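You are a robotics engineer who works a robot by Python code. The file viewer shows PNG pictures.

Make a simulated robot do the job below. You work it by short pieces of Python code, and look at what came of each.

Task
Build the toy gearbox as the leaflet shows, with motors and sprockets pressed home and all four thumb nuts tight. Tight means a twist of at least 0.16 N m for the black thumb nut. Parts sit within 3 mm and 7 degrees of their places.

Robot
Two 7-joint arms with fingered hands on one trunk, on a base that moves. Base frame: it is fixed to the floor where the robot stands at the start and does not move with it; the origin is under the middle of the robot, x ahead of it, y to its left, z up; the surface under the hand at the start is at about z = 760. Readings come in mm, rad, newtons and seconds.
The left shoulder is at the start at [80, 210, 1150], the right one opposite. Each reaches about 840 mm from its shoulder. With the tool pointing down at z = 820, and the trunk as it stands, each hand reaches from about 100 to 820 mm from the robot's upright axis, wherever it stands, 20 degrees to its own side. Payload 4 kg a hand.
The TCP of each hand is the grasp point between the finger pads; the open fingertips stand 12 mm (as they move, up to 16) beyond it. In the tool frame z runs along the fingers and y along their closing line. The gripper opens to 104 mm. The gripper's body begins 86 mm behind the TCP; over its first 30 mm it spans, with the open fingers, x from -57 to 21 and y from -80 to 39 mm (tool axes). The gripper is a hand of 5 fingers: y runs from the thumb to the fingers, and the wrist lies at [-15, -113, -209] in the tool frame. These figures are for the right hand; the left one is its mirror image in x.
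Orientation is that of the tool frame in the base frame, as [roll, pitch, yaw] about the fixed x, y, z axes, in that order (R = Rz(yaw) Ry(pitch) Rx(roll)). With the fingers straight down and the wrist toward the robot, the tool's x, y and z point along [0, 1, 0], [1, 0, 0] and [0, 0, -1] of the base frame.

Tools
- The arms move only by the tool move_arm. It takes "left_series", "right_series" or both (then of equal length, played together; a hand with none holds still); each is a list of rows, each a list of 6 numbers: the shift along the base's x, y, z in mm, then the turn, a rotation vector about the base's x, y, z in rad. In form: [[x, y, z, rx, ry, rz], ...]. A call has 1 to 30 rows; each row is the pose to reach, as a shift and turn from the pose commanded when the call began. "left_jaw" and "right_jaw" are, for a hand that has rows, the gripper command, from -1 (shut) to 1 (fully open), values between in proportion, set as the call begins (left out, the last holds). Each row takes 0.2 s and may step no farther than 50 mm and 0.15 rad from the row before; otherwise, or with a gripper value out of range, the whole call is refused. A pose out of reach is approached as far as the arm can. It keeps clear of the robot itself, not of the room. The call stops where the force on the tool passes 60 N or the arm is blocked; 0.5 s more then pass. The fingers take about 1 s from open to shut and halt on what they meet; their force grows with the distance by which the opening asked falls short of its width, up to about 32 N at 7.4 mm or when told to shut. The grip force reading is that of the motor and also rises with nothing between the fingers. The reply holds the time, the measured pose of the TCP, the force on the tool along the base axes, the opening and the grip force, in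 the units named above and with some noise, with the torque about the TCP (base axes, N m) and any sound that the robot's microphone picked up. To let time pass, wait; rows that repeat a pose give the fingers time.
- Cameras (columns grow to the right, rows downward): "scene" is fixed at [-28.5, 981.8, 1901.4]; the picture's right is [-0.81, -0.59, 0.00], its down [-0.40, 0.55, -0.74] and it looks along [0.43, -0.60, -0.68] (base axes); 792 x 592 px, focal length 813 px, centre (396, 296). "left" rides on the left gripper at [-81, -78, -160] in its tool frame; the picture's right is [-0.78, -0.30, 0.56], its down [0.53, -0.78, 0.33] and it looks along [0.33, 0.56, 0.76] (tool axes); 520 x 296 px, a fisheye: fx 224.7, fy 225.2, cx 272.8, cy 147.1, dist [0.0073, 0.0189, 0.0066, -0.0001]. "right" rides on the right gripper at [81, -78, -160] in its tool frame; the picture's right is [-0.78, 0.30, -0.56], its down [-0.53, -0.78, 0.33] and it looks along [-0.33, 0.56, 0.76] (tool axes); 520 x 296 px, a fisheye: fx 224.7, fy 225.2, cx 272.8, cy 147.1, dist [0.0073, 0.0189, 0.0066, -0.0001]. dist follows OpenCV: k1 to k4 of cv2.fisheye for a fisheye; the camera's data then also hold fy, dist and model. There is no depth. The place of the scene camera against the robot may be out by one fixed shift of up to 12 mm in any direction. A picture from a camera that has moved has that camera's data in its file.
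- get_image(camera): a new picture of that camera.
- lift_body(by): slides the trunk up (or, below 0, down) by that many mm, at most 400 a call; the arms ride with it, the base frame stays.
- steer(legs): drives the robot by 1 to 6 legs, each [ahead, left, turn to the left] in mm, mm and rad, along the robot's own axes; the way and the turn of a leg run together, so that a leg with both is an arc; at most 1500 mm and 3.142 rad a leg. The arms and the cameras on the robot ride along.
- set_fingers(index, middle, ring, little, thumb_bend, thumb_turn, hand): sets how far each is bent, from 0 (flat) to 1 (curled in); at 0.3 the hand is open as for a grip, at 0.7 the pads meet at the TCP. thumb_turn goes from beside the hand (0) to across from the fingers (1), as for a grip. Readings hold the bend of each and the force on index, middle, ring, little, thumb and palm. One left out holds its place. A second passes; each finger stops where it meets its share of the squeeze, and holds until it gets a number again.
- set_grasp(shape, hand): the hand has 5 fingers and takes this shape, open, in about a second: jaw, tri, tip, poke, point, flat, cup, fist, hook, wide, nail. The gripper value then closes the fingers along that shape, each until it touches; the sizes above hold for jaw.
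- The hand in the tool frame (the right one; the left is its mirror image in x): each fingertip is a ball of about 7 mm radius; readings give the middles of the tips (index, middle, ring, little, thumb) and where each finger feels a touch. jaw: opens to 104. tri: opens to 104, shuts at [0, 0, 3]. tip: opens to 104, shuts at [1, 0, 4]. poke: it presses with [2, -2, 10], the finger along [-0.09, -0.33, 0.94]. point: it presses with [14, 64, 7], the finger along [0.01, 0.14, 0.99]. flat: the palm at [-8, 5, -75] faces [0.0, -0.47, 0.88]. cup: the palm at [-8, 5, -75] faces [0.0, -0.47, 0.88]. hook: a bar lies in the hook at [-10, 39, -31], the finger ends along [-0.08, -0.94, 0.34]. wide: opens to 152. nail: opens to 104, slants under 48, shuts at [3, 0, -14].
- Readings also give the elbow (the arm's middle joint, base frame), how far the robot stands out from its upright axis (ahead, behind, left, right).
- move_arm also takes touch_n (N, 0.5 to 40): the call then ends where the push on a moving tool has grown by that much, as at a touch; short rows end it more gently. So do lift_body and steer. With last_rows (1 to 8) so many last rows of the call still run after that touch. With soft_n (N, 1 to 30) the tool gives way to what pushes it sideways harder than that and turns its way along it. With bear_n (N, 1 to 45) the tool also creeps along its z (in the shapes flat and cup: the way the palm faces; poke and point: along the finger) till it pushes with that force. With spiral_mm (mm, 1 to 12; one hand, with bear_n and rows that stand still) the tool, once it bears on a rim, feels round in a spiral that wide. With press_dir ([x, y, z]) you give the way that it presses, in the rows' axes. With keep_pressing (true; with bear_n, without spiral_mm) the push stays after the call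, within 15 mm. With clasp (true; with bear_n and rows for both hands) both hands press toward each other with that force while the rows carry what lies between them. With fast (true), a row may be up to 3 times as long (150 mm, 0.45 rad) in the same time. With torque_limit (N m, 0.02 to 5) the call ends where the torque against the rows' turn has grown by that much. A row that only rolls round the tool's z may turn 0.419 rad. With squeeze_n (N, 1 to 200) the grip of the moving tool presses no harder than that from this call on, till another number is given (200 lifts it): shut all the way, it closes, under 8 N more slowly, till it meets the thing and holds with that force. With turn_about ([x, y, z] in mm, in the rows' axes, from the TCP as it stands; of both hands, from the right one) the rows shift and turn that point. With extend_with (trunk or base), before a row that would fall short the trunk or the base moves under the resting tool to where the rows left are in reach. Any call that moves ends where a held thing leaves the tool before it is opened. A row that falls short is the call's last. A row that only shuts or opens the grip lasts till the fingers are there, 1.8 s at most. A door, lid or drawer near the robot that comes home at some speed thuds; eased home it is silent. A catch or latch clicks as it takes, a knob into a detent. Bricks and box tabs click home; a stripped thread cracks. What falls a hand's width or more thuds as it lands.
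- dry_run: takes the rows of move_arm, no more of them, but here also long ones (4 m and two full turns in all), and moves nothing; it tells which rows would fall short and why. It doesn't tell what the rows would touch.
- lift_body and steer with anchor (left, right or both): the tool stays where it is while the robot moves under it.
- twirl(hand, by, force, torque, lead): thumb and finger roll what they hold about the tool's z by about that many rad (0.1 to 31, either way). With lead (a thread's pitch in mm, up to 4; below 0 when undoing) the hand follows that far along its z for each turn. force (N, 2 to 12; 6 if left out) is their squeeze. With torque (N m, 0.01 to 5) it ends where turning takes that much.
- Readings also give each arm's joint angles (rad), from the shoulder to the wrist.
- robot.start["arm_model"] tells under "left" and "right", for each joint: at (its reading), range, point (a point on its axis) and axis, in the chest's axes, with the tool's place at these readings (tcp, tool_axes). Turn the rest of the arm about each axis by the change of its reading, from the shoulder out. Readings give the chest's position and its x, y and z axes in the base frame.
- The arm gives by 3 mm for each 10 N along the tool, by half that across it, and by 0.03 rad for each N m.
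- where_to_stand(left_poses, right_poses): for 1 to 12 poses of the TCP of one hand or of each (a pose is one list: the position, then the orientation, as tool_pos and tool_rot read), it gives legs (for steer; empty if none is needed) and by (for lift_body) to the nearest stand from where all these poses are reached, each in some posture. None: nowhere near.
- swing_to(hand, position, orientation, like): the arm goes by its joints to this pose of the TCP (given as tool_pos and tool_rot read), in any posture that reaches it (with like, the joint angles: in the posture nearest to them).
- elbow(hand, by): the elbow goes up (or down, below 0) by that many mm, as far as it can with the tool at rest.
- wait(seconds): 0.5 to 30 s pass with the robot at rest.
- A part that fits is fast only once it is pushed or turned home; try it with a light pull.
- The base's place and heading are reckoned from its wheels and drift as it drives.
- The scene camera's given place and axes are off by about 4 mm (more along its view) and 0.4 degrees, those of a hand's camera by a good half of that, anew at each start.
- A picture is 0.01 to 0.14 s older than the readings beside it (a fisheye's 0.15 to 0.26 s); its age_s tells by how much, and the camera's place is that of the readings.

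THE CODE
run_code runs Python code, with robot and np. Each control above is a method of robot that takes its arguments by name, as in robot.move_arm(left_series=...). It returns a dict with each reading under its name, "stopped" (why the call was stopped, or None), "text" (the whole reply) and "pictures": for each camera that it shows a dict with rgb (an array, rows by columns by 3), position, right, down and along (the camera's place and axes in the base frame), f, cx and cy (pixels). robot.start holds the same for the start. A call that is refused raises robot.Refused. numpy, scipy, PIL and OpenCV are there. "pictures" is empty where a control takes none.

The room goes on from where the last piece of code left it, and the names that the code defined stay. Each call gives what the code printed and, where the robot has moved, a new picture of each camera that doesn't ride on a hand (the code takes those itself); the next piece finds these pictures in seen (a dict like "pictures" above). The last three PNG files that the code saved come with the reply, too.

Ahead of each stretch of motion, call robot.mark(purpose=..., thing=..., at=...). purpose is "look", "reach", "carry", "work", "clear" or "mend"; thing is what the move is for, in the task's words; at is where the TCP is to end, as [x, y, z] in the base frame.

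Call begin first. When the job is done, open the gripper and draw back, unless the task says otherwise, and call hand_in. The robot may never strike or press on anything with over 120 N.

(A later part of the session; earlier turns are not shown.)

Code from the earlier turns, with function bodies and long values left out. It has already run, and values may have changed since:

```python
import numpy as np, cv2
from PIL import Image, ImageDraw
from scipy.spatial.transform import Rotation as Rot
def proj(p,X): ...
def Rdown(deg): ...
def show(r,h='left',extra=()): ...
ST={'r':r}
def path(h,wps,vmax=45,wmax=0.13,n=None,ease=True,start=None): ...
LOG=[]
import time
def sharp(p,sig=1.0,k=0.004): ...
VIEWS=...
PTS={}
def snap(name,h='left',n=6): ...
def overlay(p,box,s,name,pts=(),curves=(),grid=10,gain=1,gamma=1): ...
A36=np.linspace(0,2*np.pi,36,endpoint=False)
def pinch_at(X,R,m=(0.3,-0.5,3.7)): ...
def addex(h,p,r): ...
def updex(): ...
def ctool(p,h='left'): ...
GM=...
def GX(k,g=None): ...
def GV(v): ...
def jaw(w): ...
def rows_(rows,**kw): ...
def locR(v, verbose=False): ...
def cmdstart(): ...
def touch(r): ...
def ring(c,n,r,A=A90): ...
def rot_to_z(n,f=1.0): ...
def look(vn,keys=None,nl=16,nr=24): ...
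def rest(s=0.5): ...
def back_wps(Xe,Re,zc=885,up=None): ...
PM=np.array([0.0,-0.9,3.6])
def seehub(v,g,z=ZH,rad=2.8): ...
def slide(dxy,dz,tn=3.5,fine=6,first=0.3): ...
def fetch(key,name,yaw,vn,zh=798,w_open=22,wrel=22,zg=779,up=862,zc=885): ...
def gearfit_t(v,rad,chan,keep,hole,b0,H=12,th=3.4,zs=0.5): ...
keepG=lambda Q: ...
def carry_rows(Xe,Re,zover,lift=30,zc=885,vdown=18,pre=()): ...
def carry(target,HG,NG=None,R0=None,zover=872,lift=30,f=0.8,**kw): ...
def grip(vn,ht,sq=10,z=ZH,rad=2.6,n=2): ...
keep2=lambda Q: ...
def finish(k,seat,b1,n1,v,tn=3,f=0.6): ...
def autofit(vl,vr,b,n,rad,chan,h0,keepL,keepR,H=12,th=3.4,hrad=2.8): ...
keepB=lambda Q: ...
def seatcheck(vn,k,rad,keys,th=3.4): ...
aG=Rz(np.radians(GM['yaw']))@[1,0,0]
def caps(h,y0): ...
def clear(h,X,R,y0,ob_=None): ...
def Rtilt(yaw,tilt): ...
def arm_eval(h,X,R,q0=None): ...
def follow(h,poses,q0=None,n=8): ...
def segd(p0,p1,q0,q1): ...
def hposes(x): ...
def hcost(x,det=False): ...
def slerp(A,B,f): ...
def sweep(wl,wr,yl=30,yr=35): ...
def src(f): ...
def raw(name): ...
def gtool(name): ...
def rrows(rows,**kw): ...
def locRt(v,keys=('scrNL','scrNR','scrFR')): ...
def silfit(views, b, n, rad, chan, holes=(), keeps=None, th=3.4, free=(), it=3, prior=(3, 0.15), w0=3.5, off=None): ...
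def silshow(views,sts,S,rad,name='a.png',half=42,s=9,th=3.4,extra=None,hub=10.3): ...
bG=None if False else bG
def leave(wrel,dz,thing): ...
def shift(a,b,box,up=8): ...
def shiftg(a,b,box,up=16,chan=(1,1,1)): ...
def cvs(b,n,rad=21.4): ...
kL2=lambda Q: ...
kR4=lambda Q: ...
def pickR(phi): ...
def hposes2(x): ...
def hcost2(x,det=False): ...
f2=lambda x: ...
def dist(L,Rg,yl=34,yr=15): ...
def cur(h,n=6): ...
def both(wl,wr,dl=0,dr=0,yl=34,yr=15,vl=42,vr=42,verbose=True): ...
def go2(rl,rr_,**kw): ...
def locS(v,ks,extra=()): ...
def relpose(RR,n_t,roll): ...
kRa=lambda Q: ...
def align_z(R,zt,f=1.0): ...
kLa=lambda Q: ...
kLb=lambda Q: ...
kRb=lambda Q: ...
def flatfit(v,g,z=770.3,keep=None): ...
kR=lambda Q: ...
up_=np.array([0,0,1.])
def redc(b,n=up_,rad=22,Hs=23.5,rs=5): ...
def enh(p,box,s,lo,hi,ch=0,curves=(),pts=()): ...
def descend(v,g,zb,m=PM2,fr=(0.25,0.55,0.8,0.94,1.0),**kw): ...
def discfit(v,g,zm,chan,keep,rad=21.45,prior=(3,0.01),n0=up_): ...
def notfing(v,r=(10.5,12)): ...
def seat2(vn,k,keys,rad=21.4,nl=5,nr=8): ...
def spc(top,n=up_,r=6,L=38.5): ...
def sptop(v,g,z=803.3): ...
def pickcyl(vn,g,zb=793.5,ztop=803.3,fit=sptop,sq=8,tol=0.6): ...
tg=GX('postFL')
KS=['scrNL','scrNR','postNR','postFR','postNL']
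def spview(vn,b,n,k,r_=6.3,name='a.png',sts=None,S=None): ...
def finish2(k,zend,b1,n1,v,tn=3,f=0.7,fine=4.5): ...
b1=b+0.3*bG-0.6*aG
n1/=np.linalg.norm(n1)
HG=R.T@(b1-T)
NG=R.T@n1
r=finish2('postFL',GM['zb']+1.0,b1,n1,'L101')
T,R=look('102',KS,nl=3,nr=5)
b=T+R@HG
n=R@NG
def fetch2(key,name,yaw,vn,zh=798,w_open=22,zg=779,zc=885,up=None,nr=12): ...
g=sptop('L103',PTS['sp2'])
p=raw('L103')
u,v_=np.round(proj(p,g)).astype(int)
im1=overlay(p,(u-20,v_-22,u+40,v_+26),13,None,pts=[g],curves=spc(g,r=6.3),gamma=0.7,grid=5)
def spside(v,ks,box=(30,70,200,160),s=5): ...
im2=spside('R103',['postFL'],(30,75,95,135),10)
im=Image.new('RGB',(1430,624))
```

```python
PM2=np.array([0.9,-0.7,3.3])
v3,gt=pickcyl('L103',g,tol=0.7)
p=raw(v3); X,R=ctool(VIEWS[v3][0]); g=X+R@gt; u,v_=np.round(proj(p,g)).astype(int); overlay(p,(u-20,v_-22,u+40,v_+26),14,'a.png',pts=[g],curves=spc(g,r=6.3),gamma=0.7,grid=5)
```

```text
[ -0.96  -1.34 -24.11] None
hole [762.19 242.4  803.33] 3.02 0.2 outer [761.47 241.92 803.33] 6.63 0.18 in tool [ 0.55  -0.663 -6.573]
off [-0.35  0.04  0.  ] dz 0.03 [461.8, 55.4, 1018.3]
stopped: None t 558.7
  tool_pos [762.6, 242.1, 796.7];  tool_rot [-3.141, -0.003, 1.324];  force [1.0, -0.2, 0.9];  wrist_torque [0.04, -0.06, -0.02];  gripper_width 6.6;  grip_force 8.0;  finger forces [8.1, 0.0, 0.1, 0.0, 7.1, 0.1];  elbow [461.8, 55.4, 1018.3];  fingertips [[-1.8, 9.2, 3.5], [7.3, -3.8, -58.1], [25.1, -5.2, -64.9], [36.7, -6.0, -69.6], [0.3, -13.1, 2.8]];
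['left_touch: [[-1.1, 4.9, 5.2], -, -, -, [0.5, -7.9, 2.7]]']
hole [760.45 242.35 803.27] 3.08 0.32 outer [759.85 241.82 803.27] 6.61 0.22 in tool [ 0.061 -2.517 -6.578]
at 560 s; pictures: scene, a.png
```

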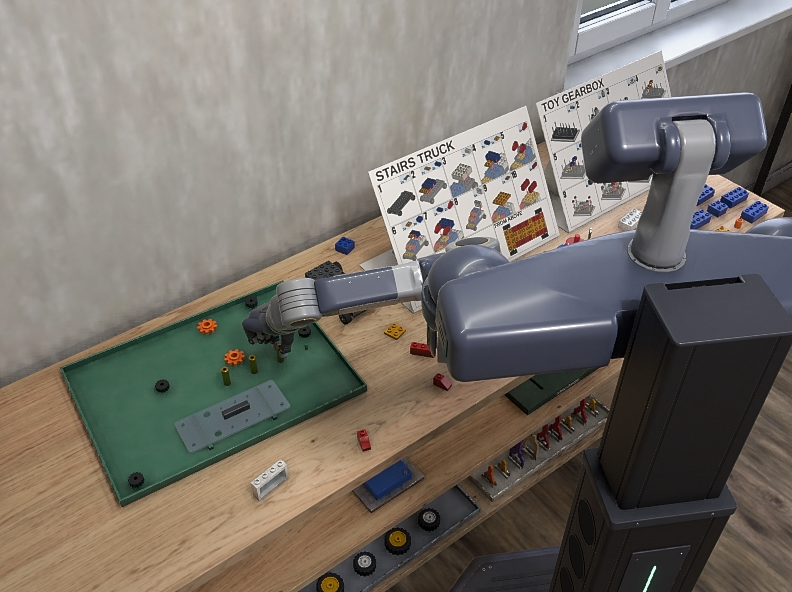

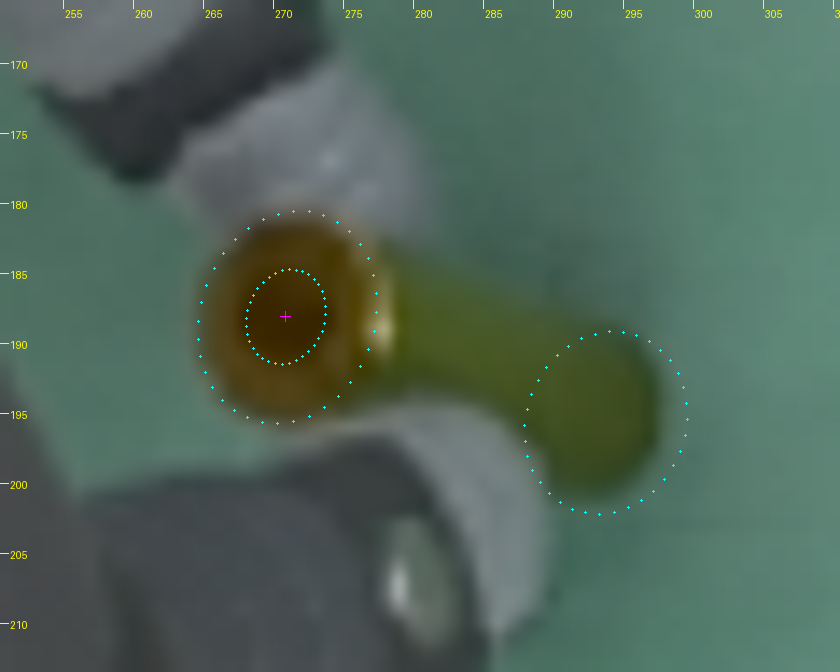

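```python
HG=np.array([0.4,-1.1,31.7]); NG=np.array([-0.02,-0.04,-1.]); NG/=np.linalg.norm(NG)
tg=GX('postFR'); robot.mark(purpose='carry',thing='second brass spacer',at=[round(tg[0]),round(tg[1]),822])
for yaw in (-14,-24,-34):
    Re=Rdown(yaw); rows=carry_rows(np.r_[tg[:2],822],Re,895,lift=48,zc=898,vdown=40); t=robot.dry_run(left_series=rows.tolist())['text']; print(yaw,len(rows),t[:120])
    if t.startswith('every'): break
R0=Rdown(yaw-6)
r=carry(tg+[0,0,6],HG,NG,R0=R0,zover=895,lift=48,zc=898,pre=(4,14),f=0.7); print(LOG[-1]['stopped'],touch(r))
if touch(r):
    T,R=look('104',['scrNL','scrNR','postNR','scrFR'],nl=5,nr=8); b=T+R@HG; n=R@NG; print(b-tg,n); spview('104',b,n,'postFR')
```

```text
-14 22 left hand would fall short: row 18, 19, 20, 21, 22 (row 18: joint 4 at its end (1 is at the shoulder); short by 22.0 mm 
-24 22 left hand would fall short: row 18, 19, 20, 21, 22 (row 18: joint 4 at its end (1 is at the shoulder); short by 5.0 mm a
-34 22 left hand would fall short: row 20, 21, 22 (row 20: joint 4 at its end (1 is at the shoulder); short by 32.0 mm and 0.0 
stopped: None t 580.6
  tool_pos [432.2, -388.8, 878.2];  tool_rot [-3.116, 0.012, 0.874];  force [-0.5, 0.3, 0.4];  wrist_torque [0.02, -0.02, 0.01];  gripper_width 6.4;  grip_force 7.9;  finger forces [8.2, 0.1, 0.0, 0.0, 8.1, 0.1];  elbow [323.9, -4.4, 1107.4];  fingertips [[-1.8, 9.2, 3.5], [7.1, -2.4, -57.5], [25.1, -4.0, -66.3], [37.2, -4.9, -70.4], [1.3, -13.5, 3.1]];
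None ['left_touch: [[-0.9, 5.3, 3.8], -, -, -, [1.3, -7.1, 2.7]]']
L104 delta [0.5  1.33 0.06] [-1.   0.8  0.8] {'scrNR': [-0.1, 0.0], 'scrFR': [0.2, 0.0]}
[-0.612 -2.405  4.928] [-0.015  0.002  1.   ]
at 585 s; pictures: scene, a.png
```

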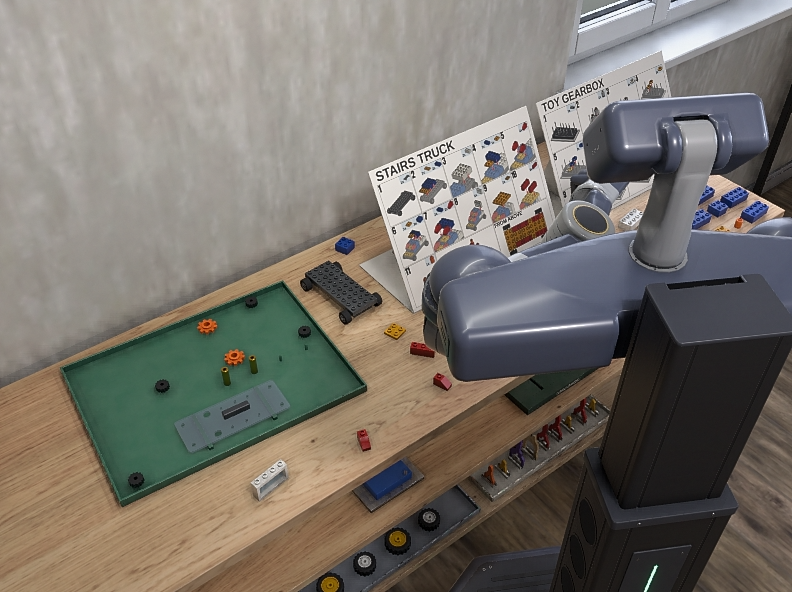

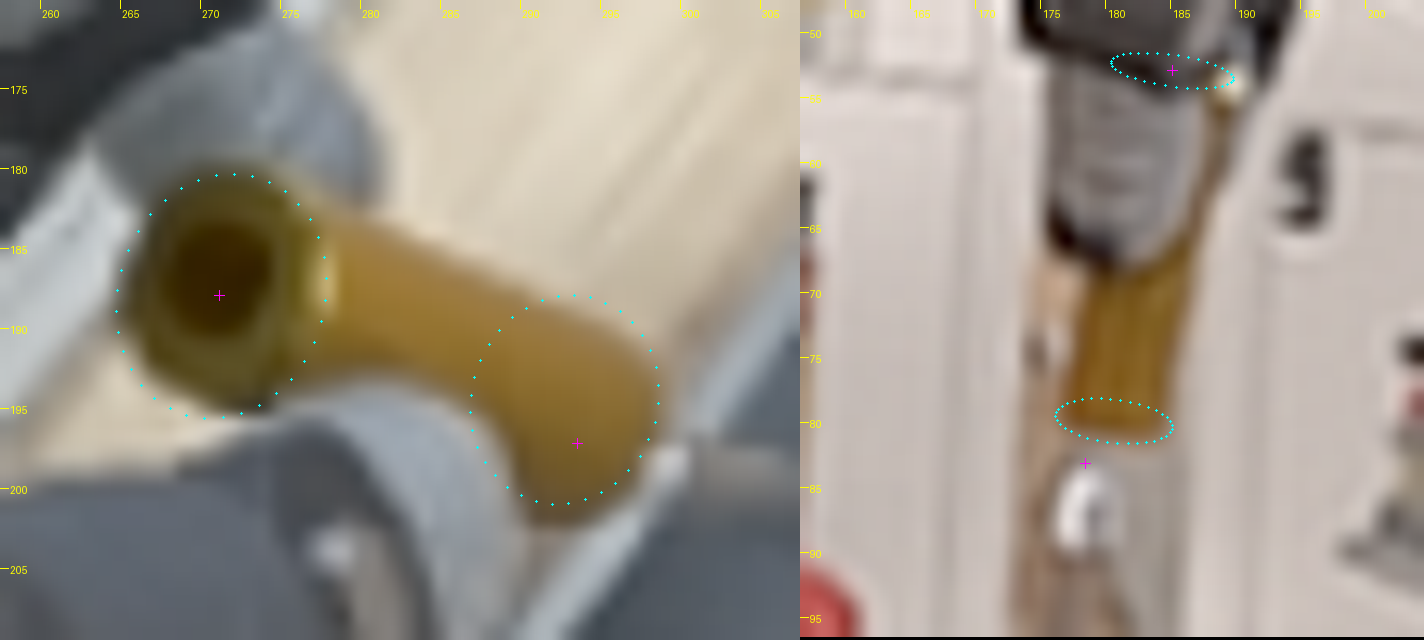

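```python
b1=np.r_[(tg-1.6*bG-0.45*aG)[:2],b[2]]; n1=np.array([-0.004,-0.03,1.]); n1/=np.linalg.norm(n1); HG=R.T@(b1-T); NG=R.T@n1
t=robot.dry_run(left_series=[[0.7,1.8,-z,-0.02,0,0] for z in (10,20,30,40,50,56)])['text']; print(t[:300])
if t.startswith('every'):
    r=finish2('postFR',GM['zb']+1.0,b1,n1,'L104'); show(r,extra=('fingertips',)); print(touch(r))
    time.sleep(0.2); T,R=look('105',['scrNL','scrNR','postNR'],nl=3,nr=5); b=T+R@HG; n=R@NG; print(b-tg,b[2]-GM['zb'],n); spview('105',b,n,'postFR')
```

```text
every row is in reach
left fingertips at the last pose, as now bent (base frame): [[438.0, -391.0, 817.0], [438.0, -376.0, 879.0], [447.0, -361.0, 887.0], [454.0, -351.0, 890.0], [422.0, -376.0, 818.0]]
corr [0.91 2.11 0.03] [-0.021  0.003  0.   ] dz 54.9
stopped: None t 591.6
  tool_pos [432.5, -385.5, 822.7];  tool_rot [-3.123, 0.028, 0.875];  force [1.1, 0.3, 0.1];  wrist_torque [-0.01, -0.02, 0.02];  gripper_width 6.5;  grip_force 8.4;  finger forces [7.6, 0.1, 0.1, 0.0, 7.2, 0.0];  elbow [325.5, 2.7, 1080.3];  fingertips [[-0.7, 9.3, 4.9], [7.1, -2.4, -57.5], [25.1, -4.0, -66.3], [37.2, -4.9, -70.4], [-0.9, -12.6, 3.3]];
  >> left joints allow a turn about the tool's z of: [1.047, 0.0]
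['left_touch: [[-0.8, 6.3, 5.1], -, -, -, [-2.0, -8.2, 3.0]]']
L105 delta [-1.11  0.04  0.07] [-0.3 -0.4  0.5] {'scrNR': [0.0, 0.1], 'postNR': [-0.2, -0.3]}
[  0.053   1.808 -50.52 ] 0.48502147094802694 [ 0.001 -0.012  1.   ]
at 595 s; pictures: scene, a.png
```

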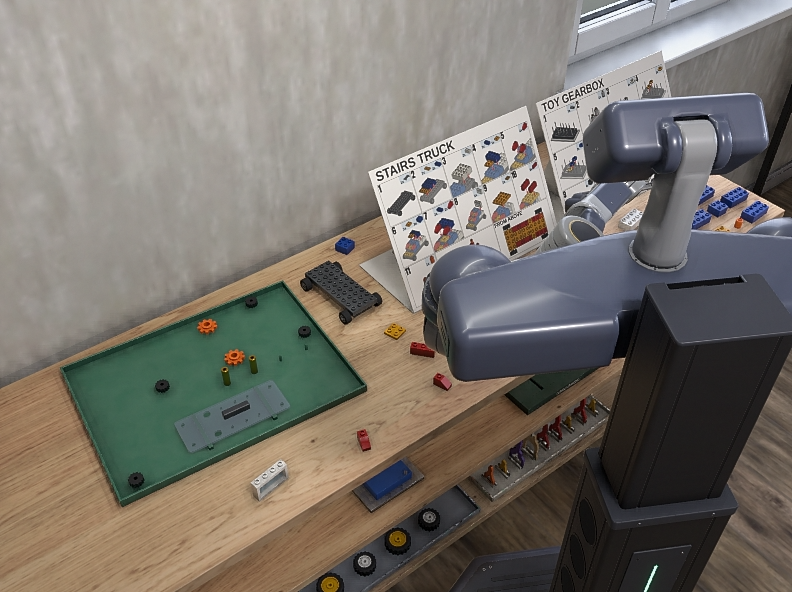

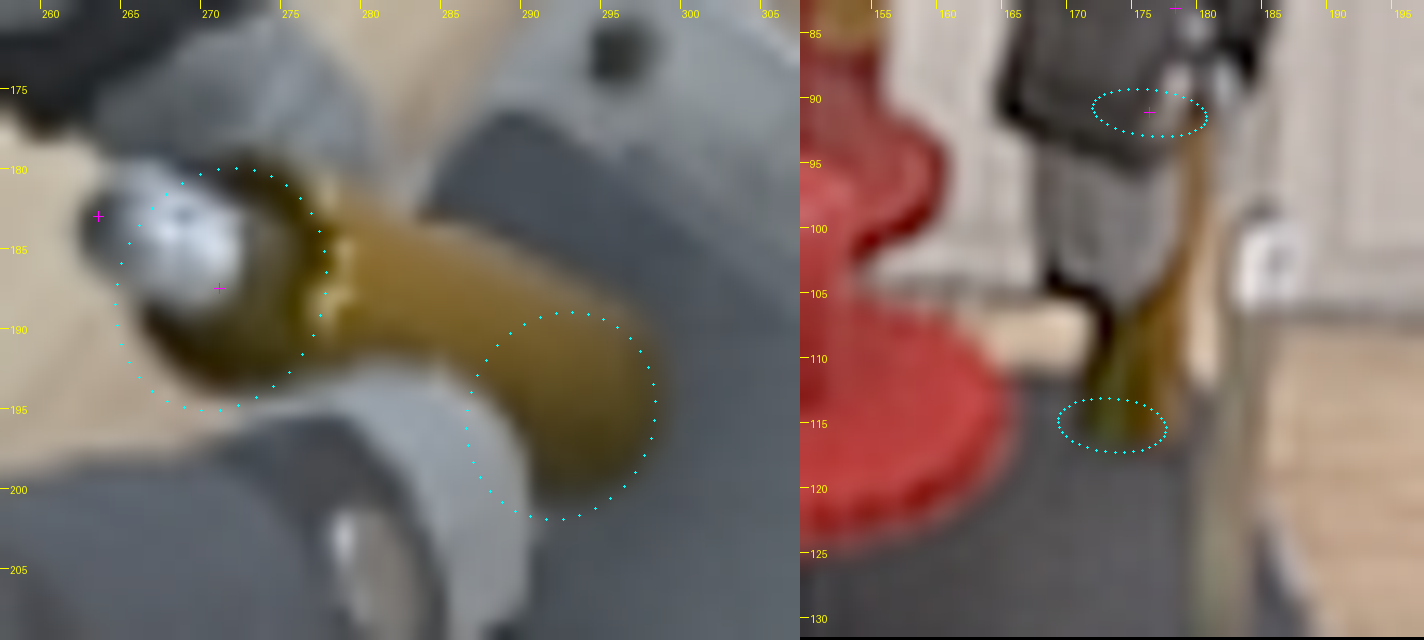

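```python
leave(22,40,'second brass spacer')
fetch2('sp3','third brass spacer',-14,'106',zh=818,w_open=24,zg=797)
g=sptop('L106',PTS['sp3'])
assert np.linalg.norm((g-PTS['sp3'])[:2])<4 and ST['r']['left_elbow'][2]>880
v3,gt=pickcyl('L106',g,tol=0.7)
p=raw(v3); X,R=ctool(VIEWS[v3][0]); g=X+R@gt; u,v_=np.round(proj(p,g)).astype(int); im1=overlay(p,(u-20,v_-22,u+40,v_+26),13,None,pts=[g],curves=spc(g,r=6.3),gamma=0.7,grid=5)
im2=spside('R106',['postFR'],(145,72,210,132),10)
im=Image.new('RGB',(1430,624)); im.paste(im1,(0,0)); im.paste(im2,(780,0)); im.save('a.png')
```

```text
left at [433.0, -385.0, 861.5] None [0.0, 0.0, 0.1, 0.1, 0.1, 0.0]
stopped: None t 612.0
  tool_pos [782.1, 292.5, 823.8];  tool_rot [3.137, -0.002, 1.322];  force [-0.2, -0.3, 0.3];  wrist_torque [0.0, -0.01, -0.03];  gripper_width 23.6;  grip_force 0.1;  finger forces [0.1, 0.0, 0.0, 0.0, 0.0, 0.0];  elbow [517.7, 80.7, 1027.6];  fingertips [[0.1, 19.3, 4.5], [8.7, -4.6, -48.4], [24.5, -7.2, -54.5], [36.0, -7.7, -62.2], [-0.7, -20.3, 2.5]];  joint angles [0.003, 1.169, 1.651, 1.733, -0.543, -1.342, -1.279];
hole [781.58 294.08 803.3 ] 3.17 0.08 outer [781.06 293.68 803.3 ] 6.48 0.15 in tool [ 1.21  -0.724 19.525]
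[  0.08   0.32 -26.03] None
hole [781.52 293.87 803.8 ] 3.06 0.17 outer [780.93 293.47 803.8 ] 6.52 0.19 in tool [ 0.652 -1.091 -7.705]
off [-0.25 -0.39  0.  ] dz 0.5 [510.6, 85.1, 1012.6]
stopped: None t 624.2
  tool_pos [783.3, 292.3, 795.0];  tool_rot [3.137, -0.002, 1.322];  force [-0.1, 1.1, 0.2];  wrist_torque [0.05, 0.04, 0.01];  gripper_width 8.2;  grip_force 8.2;  finger forces [7.6, 0.0, 0.0, 0.0, 7.6, 0.1];  elbow [510.6, 85.1, 1012.6];  fingertips [[-0.8, 10.8, 3.8], [7.9, -3.5, -58.1], [24.5, -5.2, -65.6], [36.8, -6.5, -69.8], [0.0, -12.0, 2.8]];
['left_touch: [[-1.8, 8.0, 4.2], -, -, -, [0.5, -5.6, 3.0]]']
hole [782.06 293.6  803.69] 3.06 0.13 outer [781.46 293.1  803.69] 6.47 0.18 in tool [ 0.503 -0.477 -7.705]
at 626 s; pictures: scene, a.png
```

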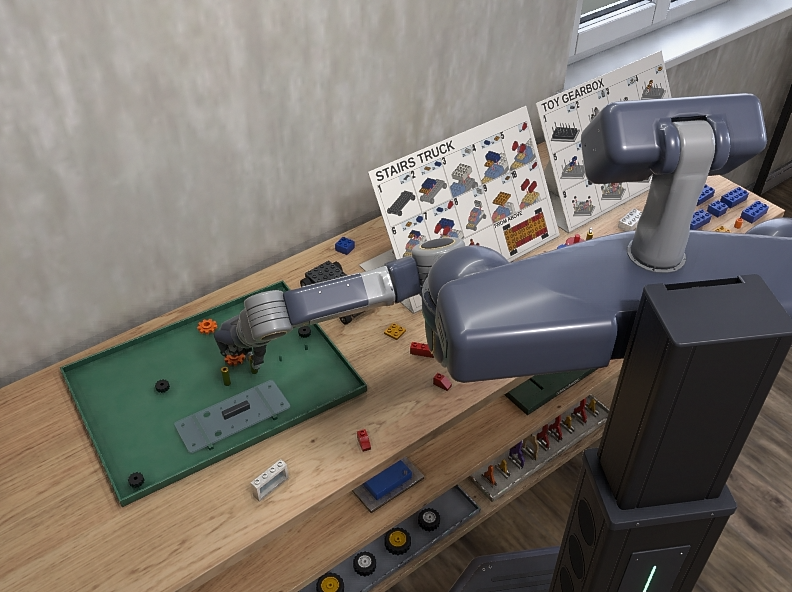

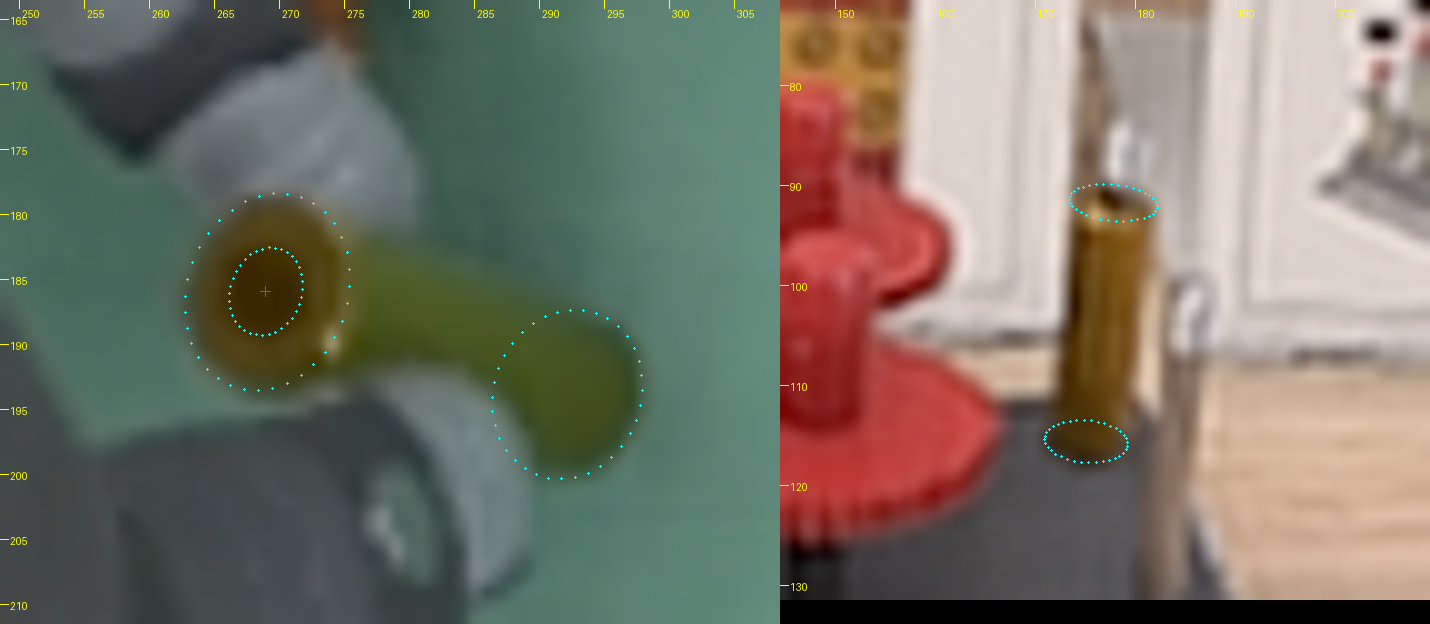

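```python
HG=np.array([0.3,-0.5,30.5]); NG=np.array([0,0,-1.])
tg=GX('postNR'); robot.mark(purpose='carry',thing='third brass spacer',at=[round(tg[0]),round(tg[1]),821])
r=carry(tg+[0,1,6],HG,NG*0+np.array([0.001,0,-1]),R0=Rdown(-38),zover=895,lift=48,zc=898,pre=(4,14),f=0.7); print(LOG[-1]['stopped'],touch(r))
if touch(r):
    T,R=look('107',['scrNL','scrNR','scrFR','postFR'],nl=5,nr=8); b=T+R@HG; n=R@NG; print(b-tg,n); spview('107',b,n,'postNR')
```

```text
stopped: None t 636.4
  tool_pos [382.5, -371.7, 875.5];  tool_rot [-3.14, 0.004, 0.914];  force [-0.4, -0.4, -0.3];  wrist_torque [0.0, -0.01, 0.0];  gripper_width 9.4;  grip_force 7.6;  finger forces [7.0, 0.0, 0.1, 0.0, 6.9, 0.0];  elbow [253.9, 8.3, 1086.9];  fingertips [[-1.4, 12.0, 3.7], [7.9, -3.5, -58.1], [24.8, -4.0, -65.3], [36.8, -6.5, -69.8], [-1.1, -10.8, 3.0]];
None ['left_touch: [[-0.5, 7.3, 3.1], -, -, -, [-1.0, -5.4, 3.0]]']
L107 delta [-0.61  0.07  0.67] [-0.3 -0.7 -0.1] {'scrNR': [-0.1, -0.1], 'scrFR': [0.0, 0.1]}
[-0.025  1.349  4.898] [0.005 0.002 1.   ]
at 641 s; pictures: scene, a.png
```

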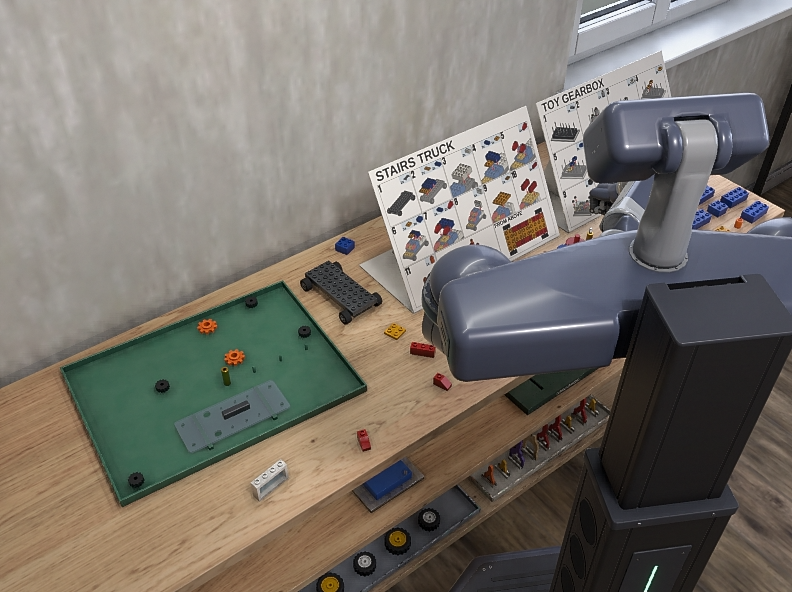

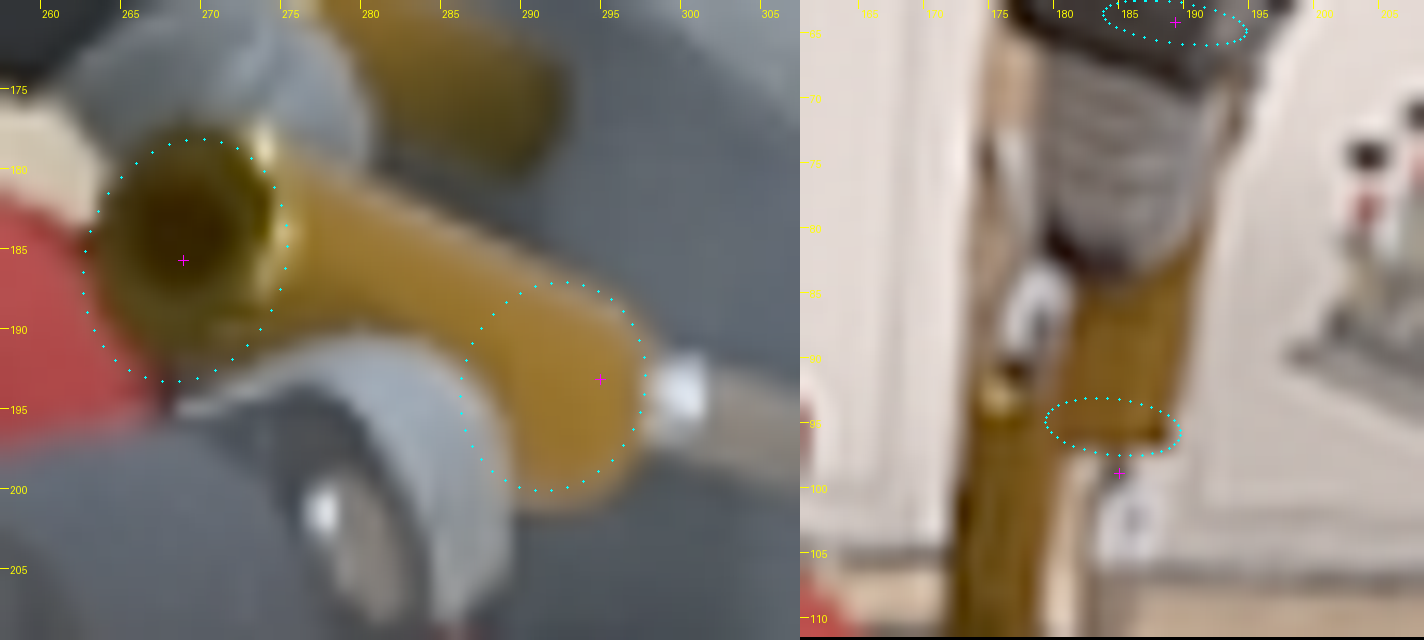

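```python
b1=np.r_[(tg+1.8*bG-0.8*aG)[:2],b[2]-0.3]; n1=np.array([0.022,-0.025,1.]); n1/=np.linalg.norm(n1); HG=R.T@(b1-T); NG=R.T@n1
t=robot.dry_run(left_series=[[0.4,-1.8,-z,-0.02,0,0] for z in (10,20,30,40,50,56)])['text']; print(t[:30])
if t.startswith('every'):
    r=finish2('postNR',GM['zb']+1.0,b1,n1,'L107'); show(r,extra=('fingertips',)); print(touch(r))
    time.sleep(0.2); T,R=look('108',['scrNL','scrNR','scrFR'],nl=3,nr=5); b=T+R@HG; n=R@NG; print(b-tg,b[2]-GM['zb'],n); spview('108',b,n,'postNR')
```

```text
every row is in reach
left fin
corr [-0.13 -1.4   0.02] [-0.017 -0.015  0.   ] dz 54.6
stopped: None t 646.9
  tool_pos [382.1, -374.1, 821.0];  tool_rot [3.12, 0.01, 0.915];  force [0.3, 1.2, 0.1];  wrist_torque [-0.02, -0.01, 0.0];  gripper_width 8.9;  grip_force 7.8;  finger forces [6.9, 0.0, 0.0, 0.0, 6.8, 0.0];  elbow [269.2, 10.0, 1067.5];  fingertips [[-1.1, 11.1, 3.8], [7.9, -3.5, -58.1], [24.8, -4.0, -65.3], [36.8, -6.5, -69.8], [-1.1, -10.8, 3.0]];
  >> left joints allow a turn about the tool's z of: [1.396, 0.0]
['left_touch: [[-0.6, 6.8, 3.9], -, -, -, [-1.2, -6.4, 2.6]]']
L108 delta [-0.49  0.41  0.96] [-0.3  0.1  0.5] {'scrNR': [-0.2, -0.0], 'scrFR': [0.2, 0.0]}
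[ -0.735  -0.15  -49.741] 1.263183293637212 [ 0.008 -0.008  1.   ]
at 650 s; pictures: scene, a.png
```

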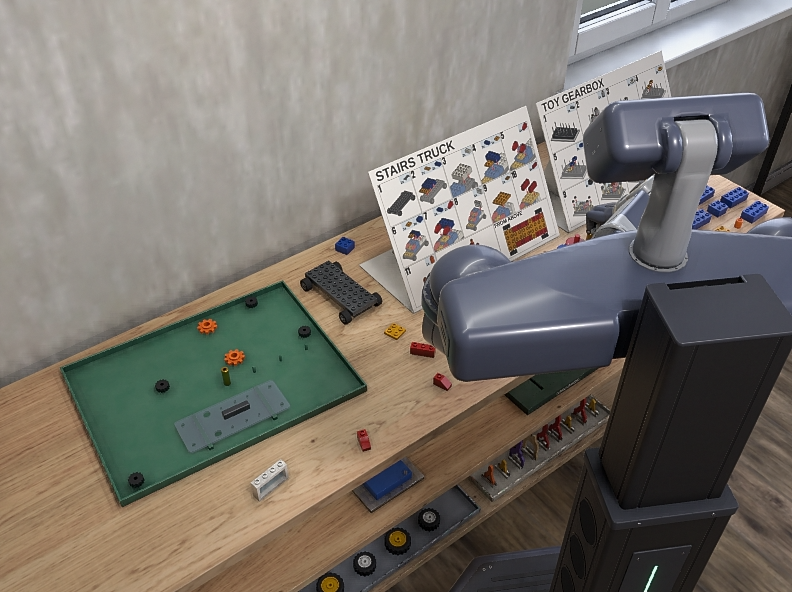

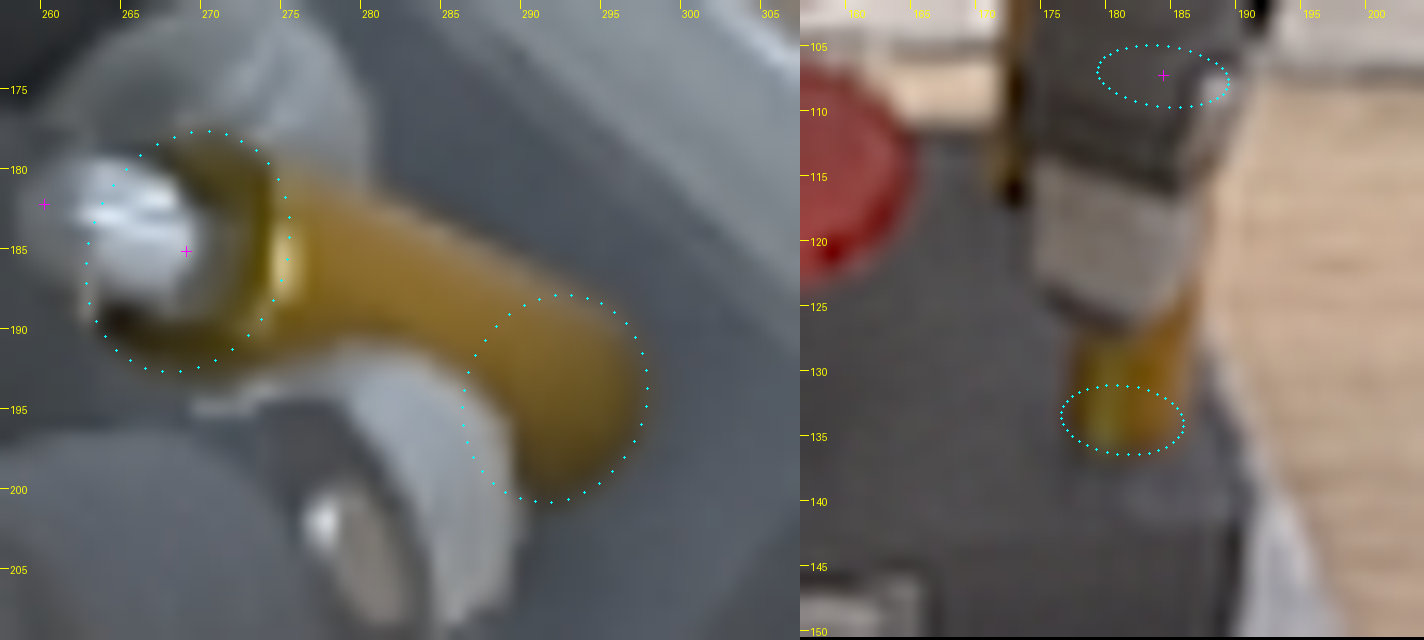

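```python
leave(22,42,'third brass spacer')
fetch2('sp4','fourth brass spacer',-12,'109',zh=818,w_open=24,zg=797)
snap('L109x',n=10)
g=sptop('L109',PTS['sp4'])
assert np.linalg.norm((g-PTS['sp4'])[:2])<4 and ST['r']['left_elbow'][2]>880
v3,gt=pickcyl('L109',g,tol=0.7)
p=raw(v3); X,R=ctool(VIEWS[v3][0]); g=X+R@gt; u,v_=np.round(proj(p,g)).astype(int); im1=overlay(p,(u-20,v_-22,u+40,v_+26),13,None,pts=[g],curves=spc(g,r=6.3),gamma=0.7,grid=5)
im2=spside('R109',['postFR','postNR'],(145,80,210,142),10)
im=Image.new('RGB',(1430,624)); im.paste(im1,(0,0)); im.paste(im2,(780,0)); im.save('a.png')
```

```text
left at [381.8, -373.6, 863.8] None [0.0, 0.0, 0.1, 0.0, 0.1, 0.0]
stopped: None t 666.9
  tool_pos [803.3, 349.0, 821.3];  tool_rot [3.131, -0.001, 1.355];  force [-0.8, -0.5, 0.2];  wrist_torque [0.02, -0.03, 0.03];  gripper_width 22.0;  grip_force 0.0;  finger forces [0.1, 0.1, 0.1, 0.0, 0.0, 0.0];  elbow [548.2, 120.1, 1022.7];  fingertips [[-0.2, 19.6, 4.6], [8.2, -4.3, -47.6], [24.5, -7.2, -55.5], [36.4, -8.6, -61.3], [-0.2, -20.2, 2.9]];  joint angles [0.204, 1.143, 1.59, 1.618, -0.511, -1.37, -1.306];
hole [801.74 344.7  803.3 ] 3.23 0.09 outer [801.15 344.31 803.3 ] 6.59 0.14 in tool [-3.289 -0.317 18.476]
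[ -0.38  -4.17 -24.98] None
hole [802.12 345.74 803.65] 3.19 0.12 outer [801.61 345.26 803.65] 6.47 0.13 in tool [ 1.601  0.288 -7.048]
off [0.7  0.99 0.  ] dz 0.35 [543.3, 121.6, 1010.5]
stopped: None t 683.4
  tool_pos [802.3, 344.3, 796.6];  tool_rot [3.129, -0.001, 1.355];  force [0.1, 0.1, -0.9];  wrist_torque [0.03, 0.02, -0.01];  gripper_width 6.7;  grip_force 8.0;  finger forces [7.6, 0.0, 0.0, 0.0, 7.0, 0.0];  elbow [545.7, 122.4, 1013.2];  fingertips [[-1.3, 10.3, 3.9], [8.5, -1.9, -58.8], [24.3, -5.1, -65.7], [37.3, -5.1, -69.8], [0.2, -13.1, 3.2]];
['left_touch: [[-1.7, 5.7, 3.7], -, -, -, [0.1, -6.5, 3.4]]']
hole [802.66 345.08 803.  ] 2.85 0.26 outer [801.81 344.5  803.  ] 6.55 0.25 in tool [ 1.4   -1.756 -7.069]
at 685 s; pictures: scene, a.png
```

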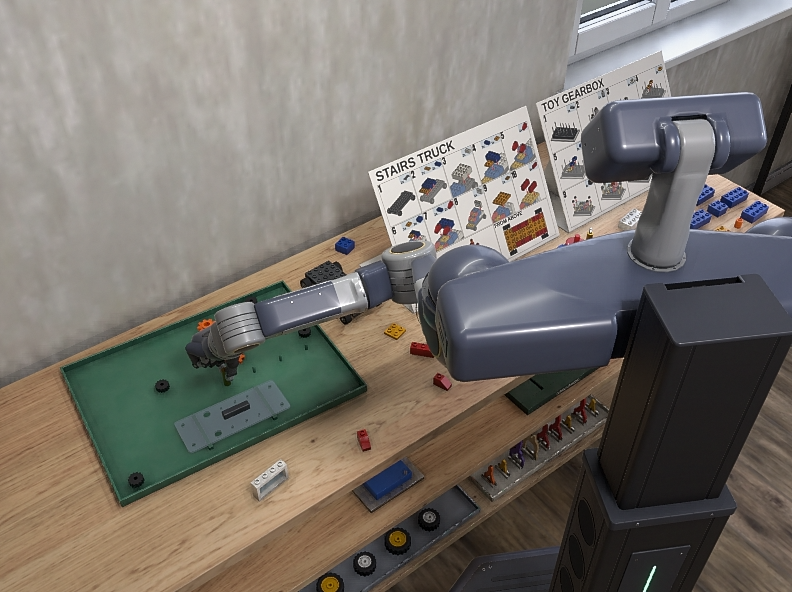

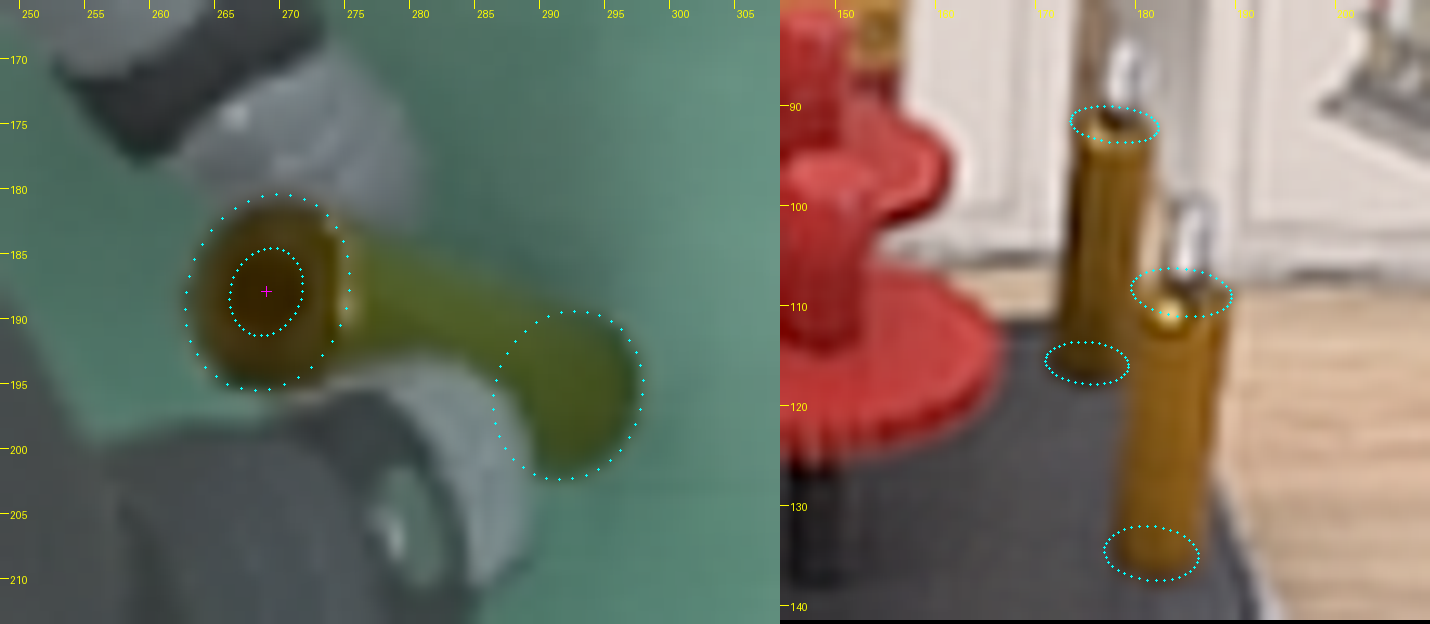

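```python
HG=np.array([0.9,-1.0,31.0]); NG=np.array([0.002,-0.015,-1.]); NG/=np.linalg.norm(NG)
tg=GX('postNL'); robot.mark(purpose='carry',thing='fourth brass spacer',at=[round(tg[0]),round(tg[1]),821])
r=carry(tg+[0,0,6],HG,NG,R0=Rdown(-25),zover=895,lift=48,zc=898,pre=(4,14),f=0.7); print(LOG[-1]['stopped'],touch(r))
if touch(r):
    T,R=look('110',['scrNL','scrNR','postFR','postNR','pinyN','pinbN'],nl=5,nr=8); b=T+R@HG; n=R@NG; print(b-tg,n); spview('110',b,n,'postNL')
```

```text
stopped: None t 694.7
  tool_pos [421.8, -211.6, 877.0];  tool_rot [-3.125, -0.001, 1.137];  force [-0.1, -0.6, -0.4];  wrist_torque [0.01, 0.04, 0.01];  gripper_width 6.6;  grip_force 8.3;  finger forces [7.1, 0.0, 0.0, 0.1, 7.1, 0.1];  elbow [142.1, 83.3, 1057.7];  fingertips [[-1.3, 10.3, 3.9], [8.5, -1.9, -58.8], [24.3, -5.1, -65.7], [37.3, -5.1, -69.8], [0.2, -13.1, 3.2]];
None ['left_touch: [[-0.6, 6.2, 3.9], -, -, -, [-0.1, -6.2, 3.1]]']
L110 delta [ 0.66 -0.53  1.  ] [ 0.7 -0.  -0.1] {'scrNL': [-0.0, -0.1], 'scrNR': [-0.0, -0.1], 'postFR': [-0.2, 0.4], 'postNR': [0.2, 0.4], 'pinyN': [0.0, -0.1], 'pinbN': [0.1, -0.1]}
[-1.619 -1.284  5.31 ] [0.    0.001 1.   ]
at 699 s; pictures: scene, a.png
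```

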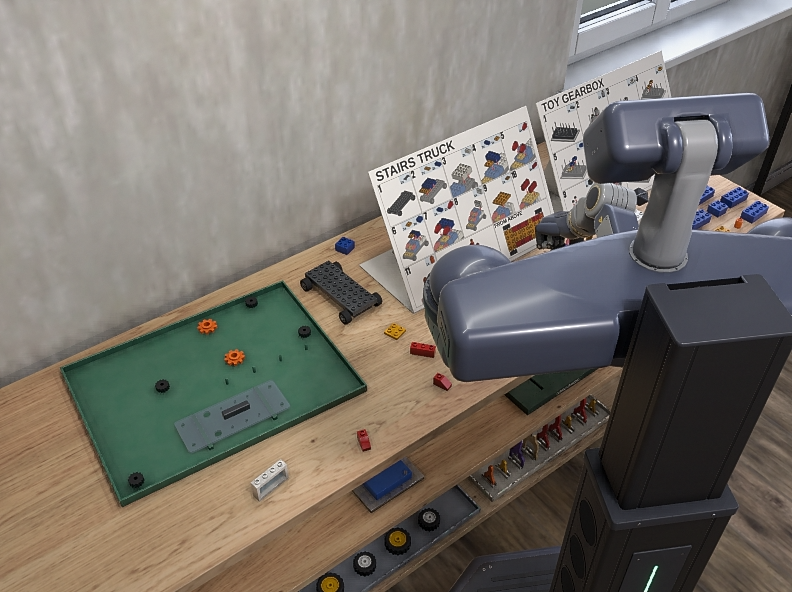

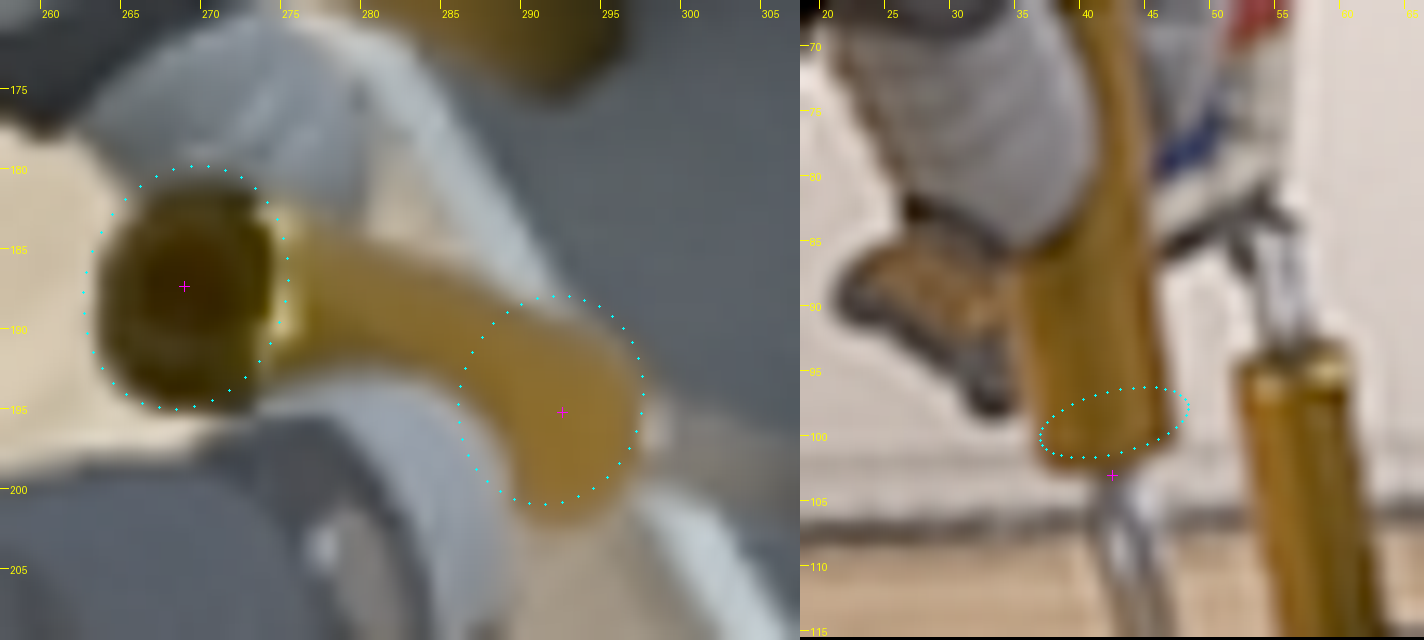

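```python
b1=np.r_[(tg-0.8*bG-2.2*aG)[:2],b[2]-0.5]; n1=np.array([0.012,-0.02,1.]); n1/=np.linalg.norm(n1); HG=R.T@(b1-T); NG=R.T@n1
t=robot.dry_run(left_series=[[2.3,0.3,-z,-0.02,0,0] for z in (10,20,30,40,50,56)])['text']; print(t[:30])
if t.startswith('every'):
    r=finish2('postNL',GM['zb']+1.0,b1,n1,'L110'); show(r,extra=('fingertips',)); print(touch(r))
    time.sleep(0.2); T,R=look('111',['scrNL','scrNR','postFR','postNR','pinyN','pinbN'],nl=3,nr=5); b=T+R@HG; n=R@NG; print(b-tg,b[2]-GM['zb'],n); spview('111',b,n,'postNL')
```

```text
every row is in reach
left fin
corr [2.06 0.69 0.04] [-0.014 -0.008  0.   ] dz 54.8
stopped: None t 705.1
  tool_pos [424.0, -210.6, 824.7];  tool_rot [-3.141, 0.007, 1.136];  force [-1.3, -1.0, -0.3];  wrist_torque [0.0, 0.03, 0.01];  gripper_width 7.4;  grip_force 7.9;  finger forces [7.1, 0.1, 0.0, 0.0, 8.4, 0.1];  elbow [145.7, 91.8, 1030.2];  fingertips [[-1.8, 9.1, 4.4], [8.5, -1.9, -58.8], [25.3, -4.2, -65.4], [37.3, -5.1, -69.8], [0.2, -13.1, 3.2]];
  >> left joints allow a turn about the tool's z of: [2.967, -1.396]
['left_touch: [[-0.6, 4.9, 4.3], -, -, -, [-1.0, -7.5, 2.5]]']
L111 delta [ 0.46 -0.37  0.39] [0.4 0.2 0.9] {'scrNL': [-0.0, -0.0], 'scrNR': [0.0, 0.0], 'postFR': [0.1, 0.1], 'postNR': [-0.0, 0.0], 'pinyN': [0.1, -0.0], 'pinbN': [-0.2, -0.1]}
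[  1.086   0.798 -47.468] 3.536471806988743 [ 0.003 -0.008  1.   ]
at 708 s; pictures: scene, a.png
```

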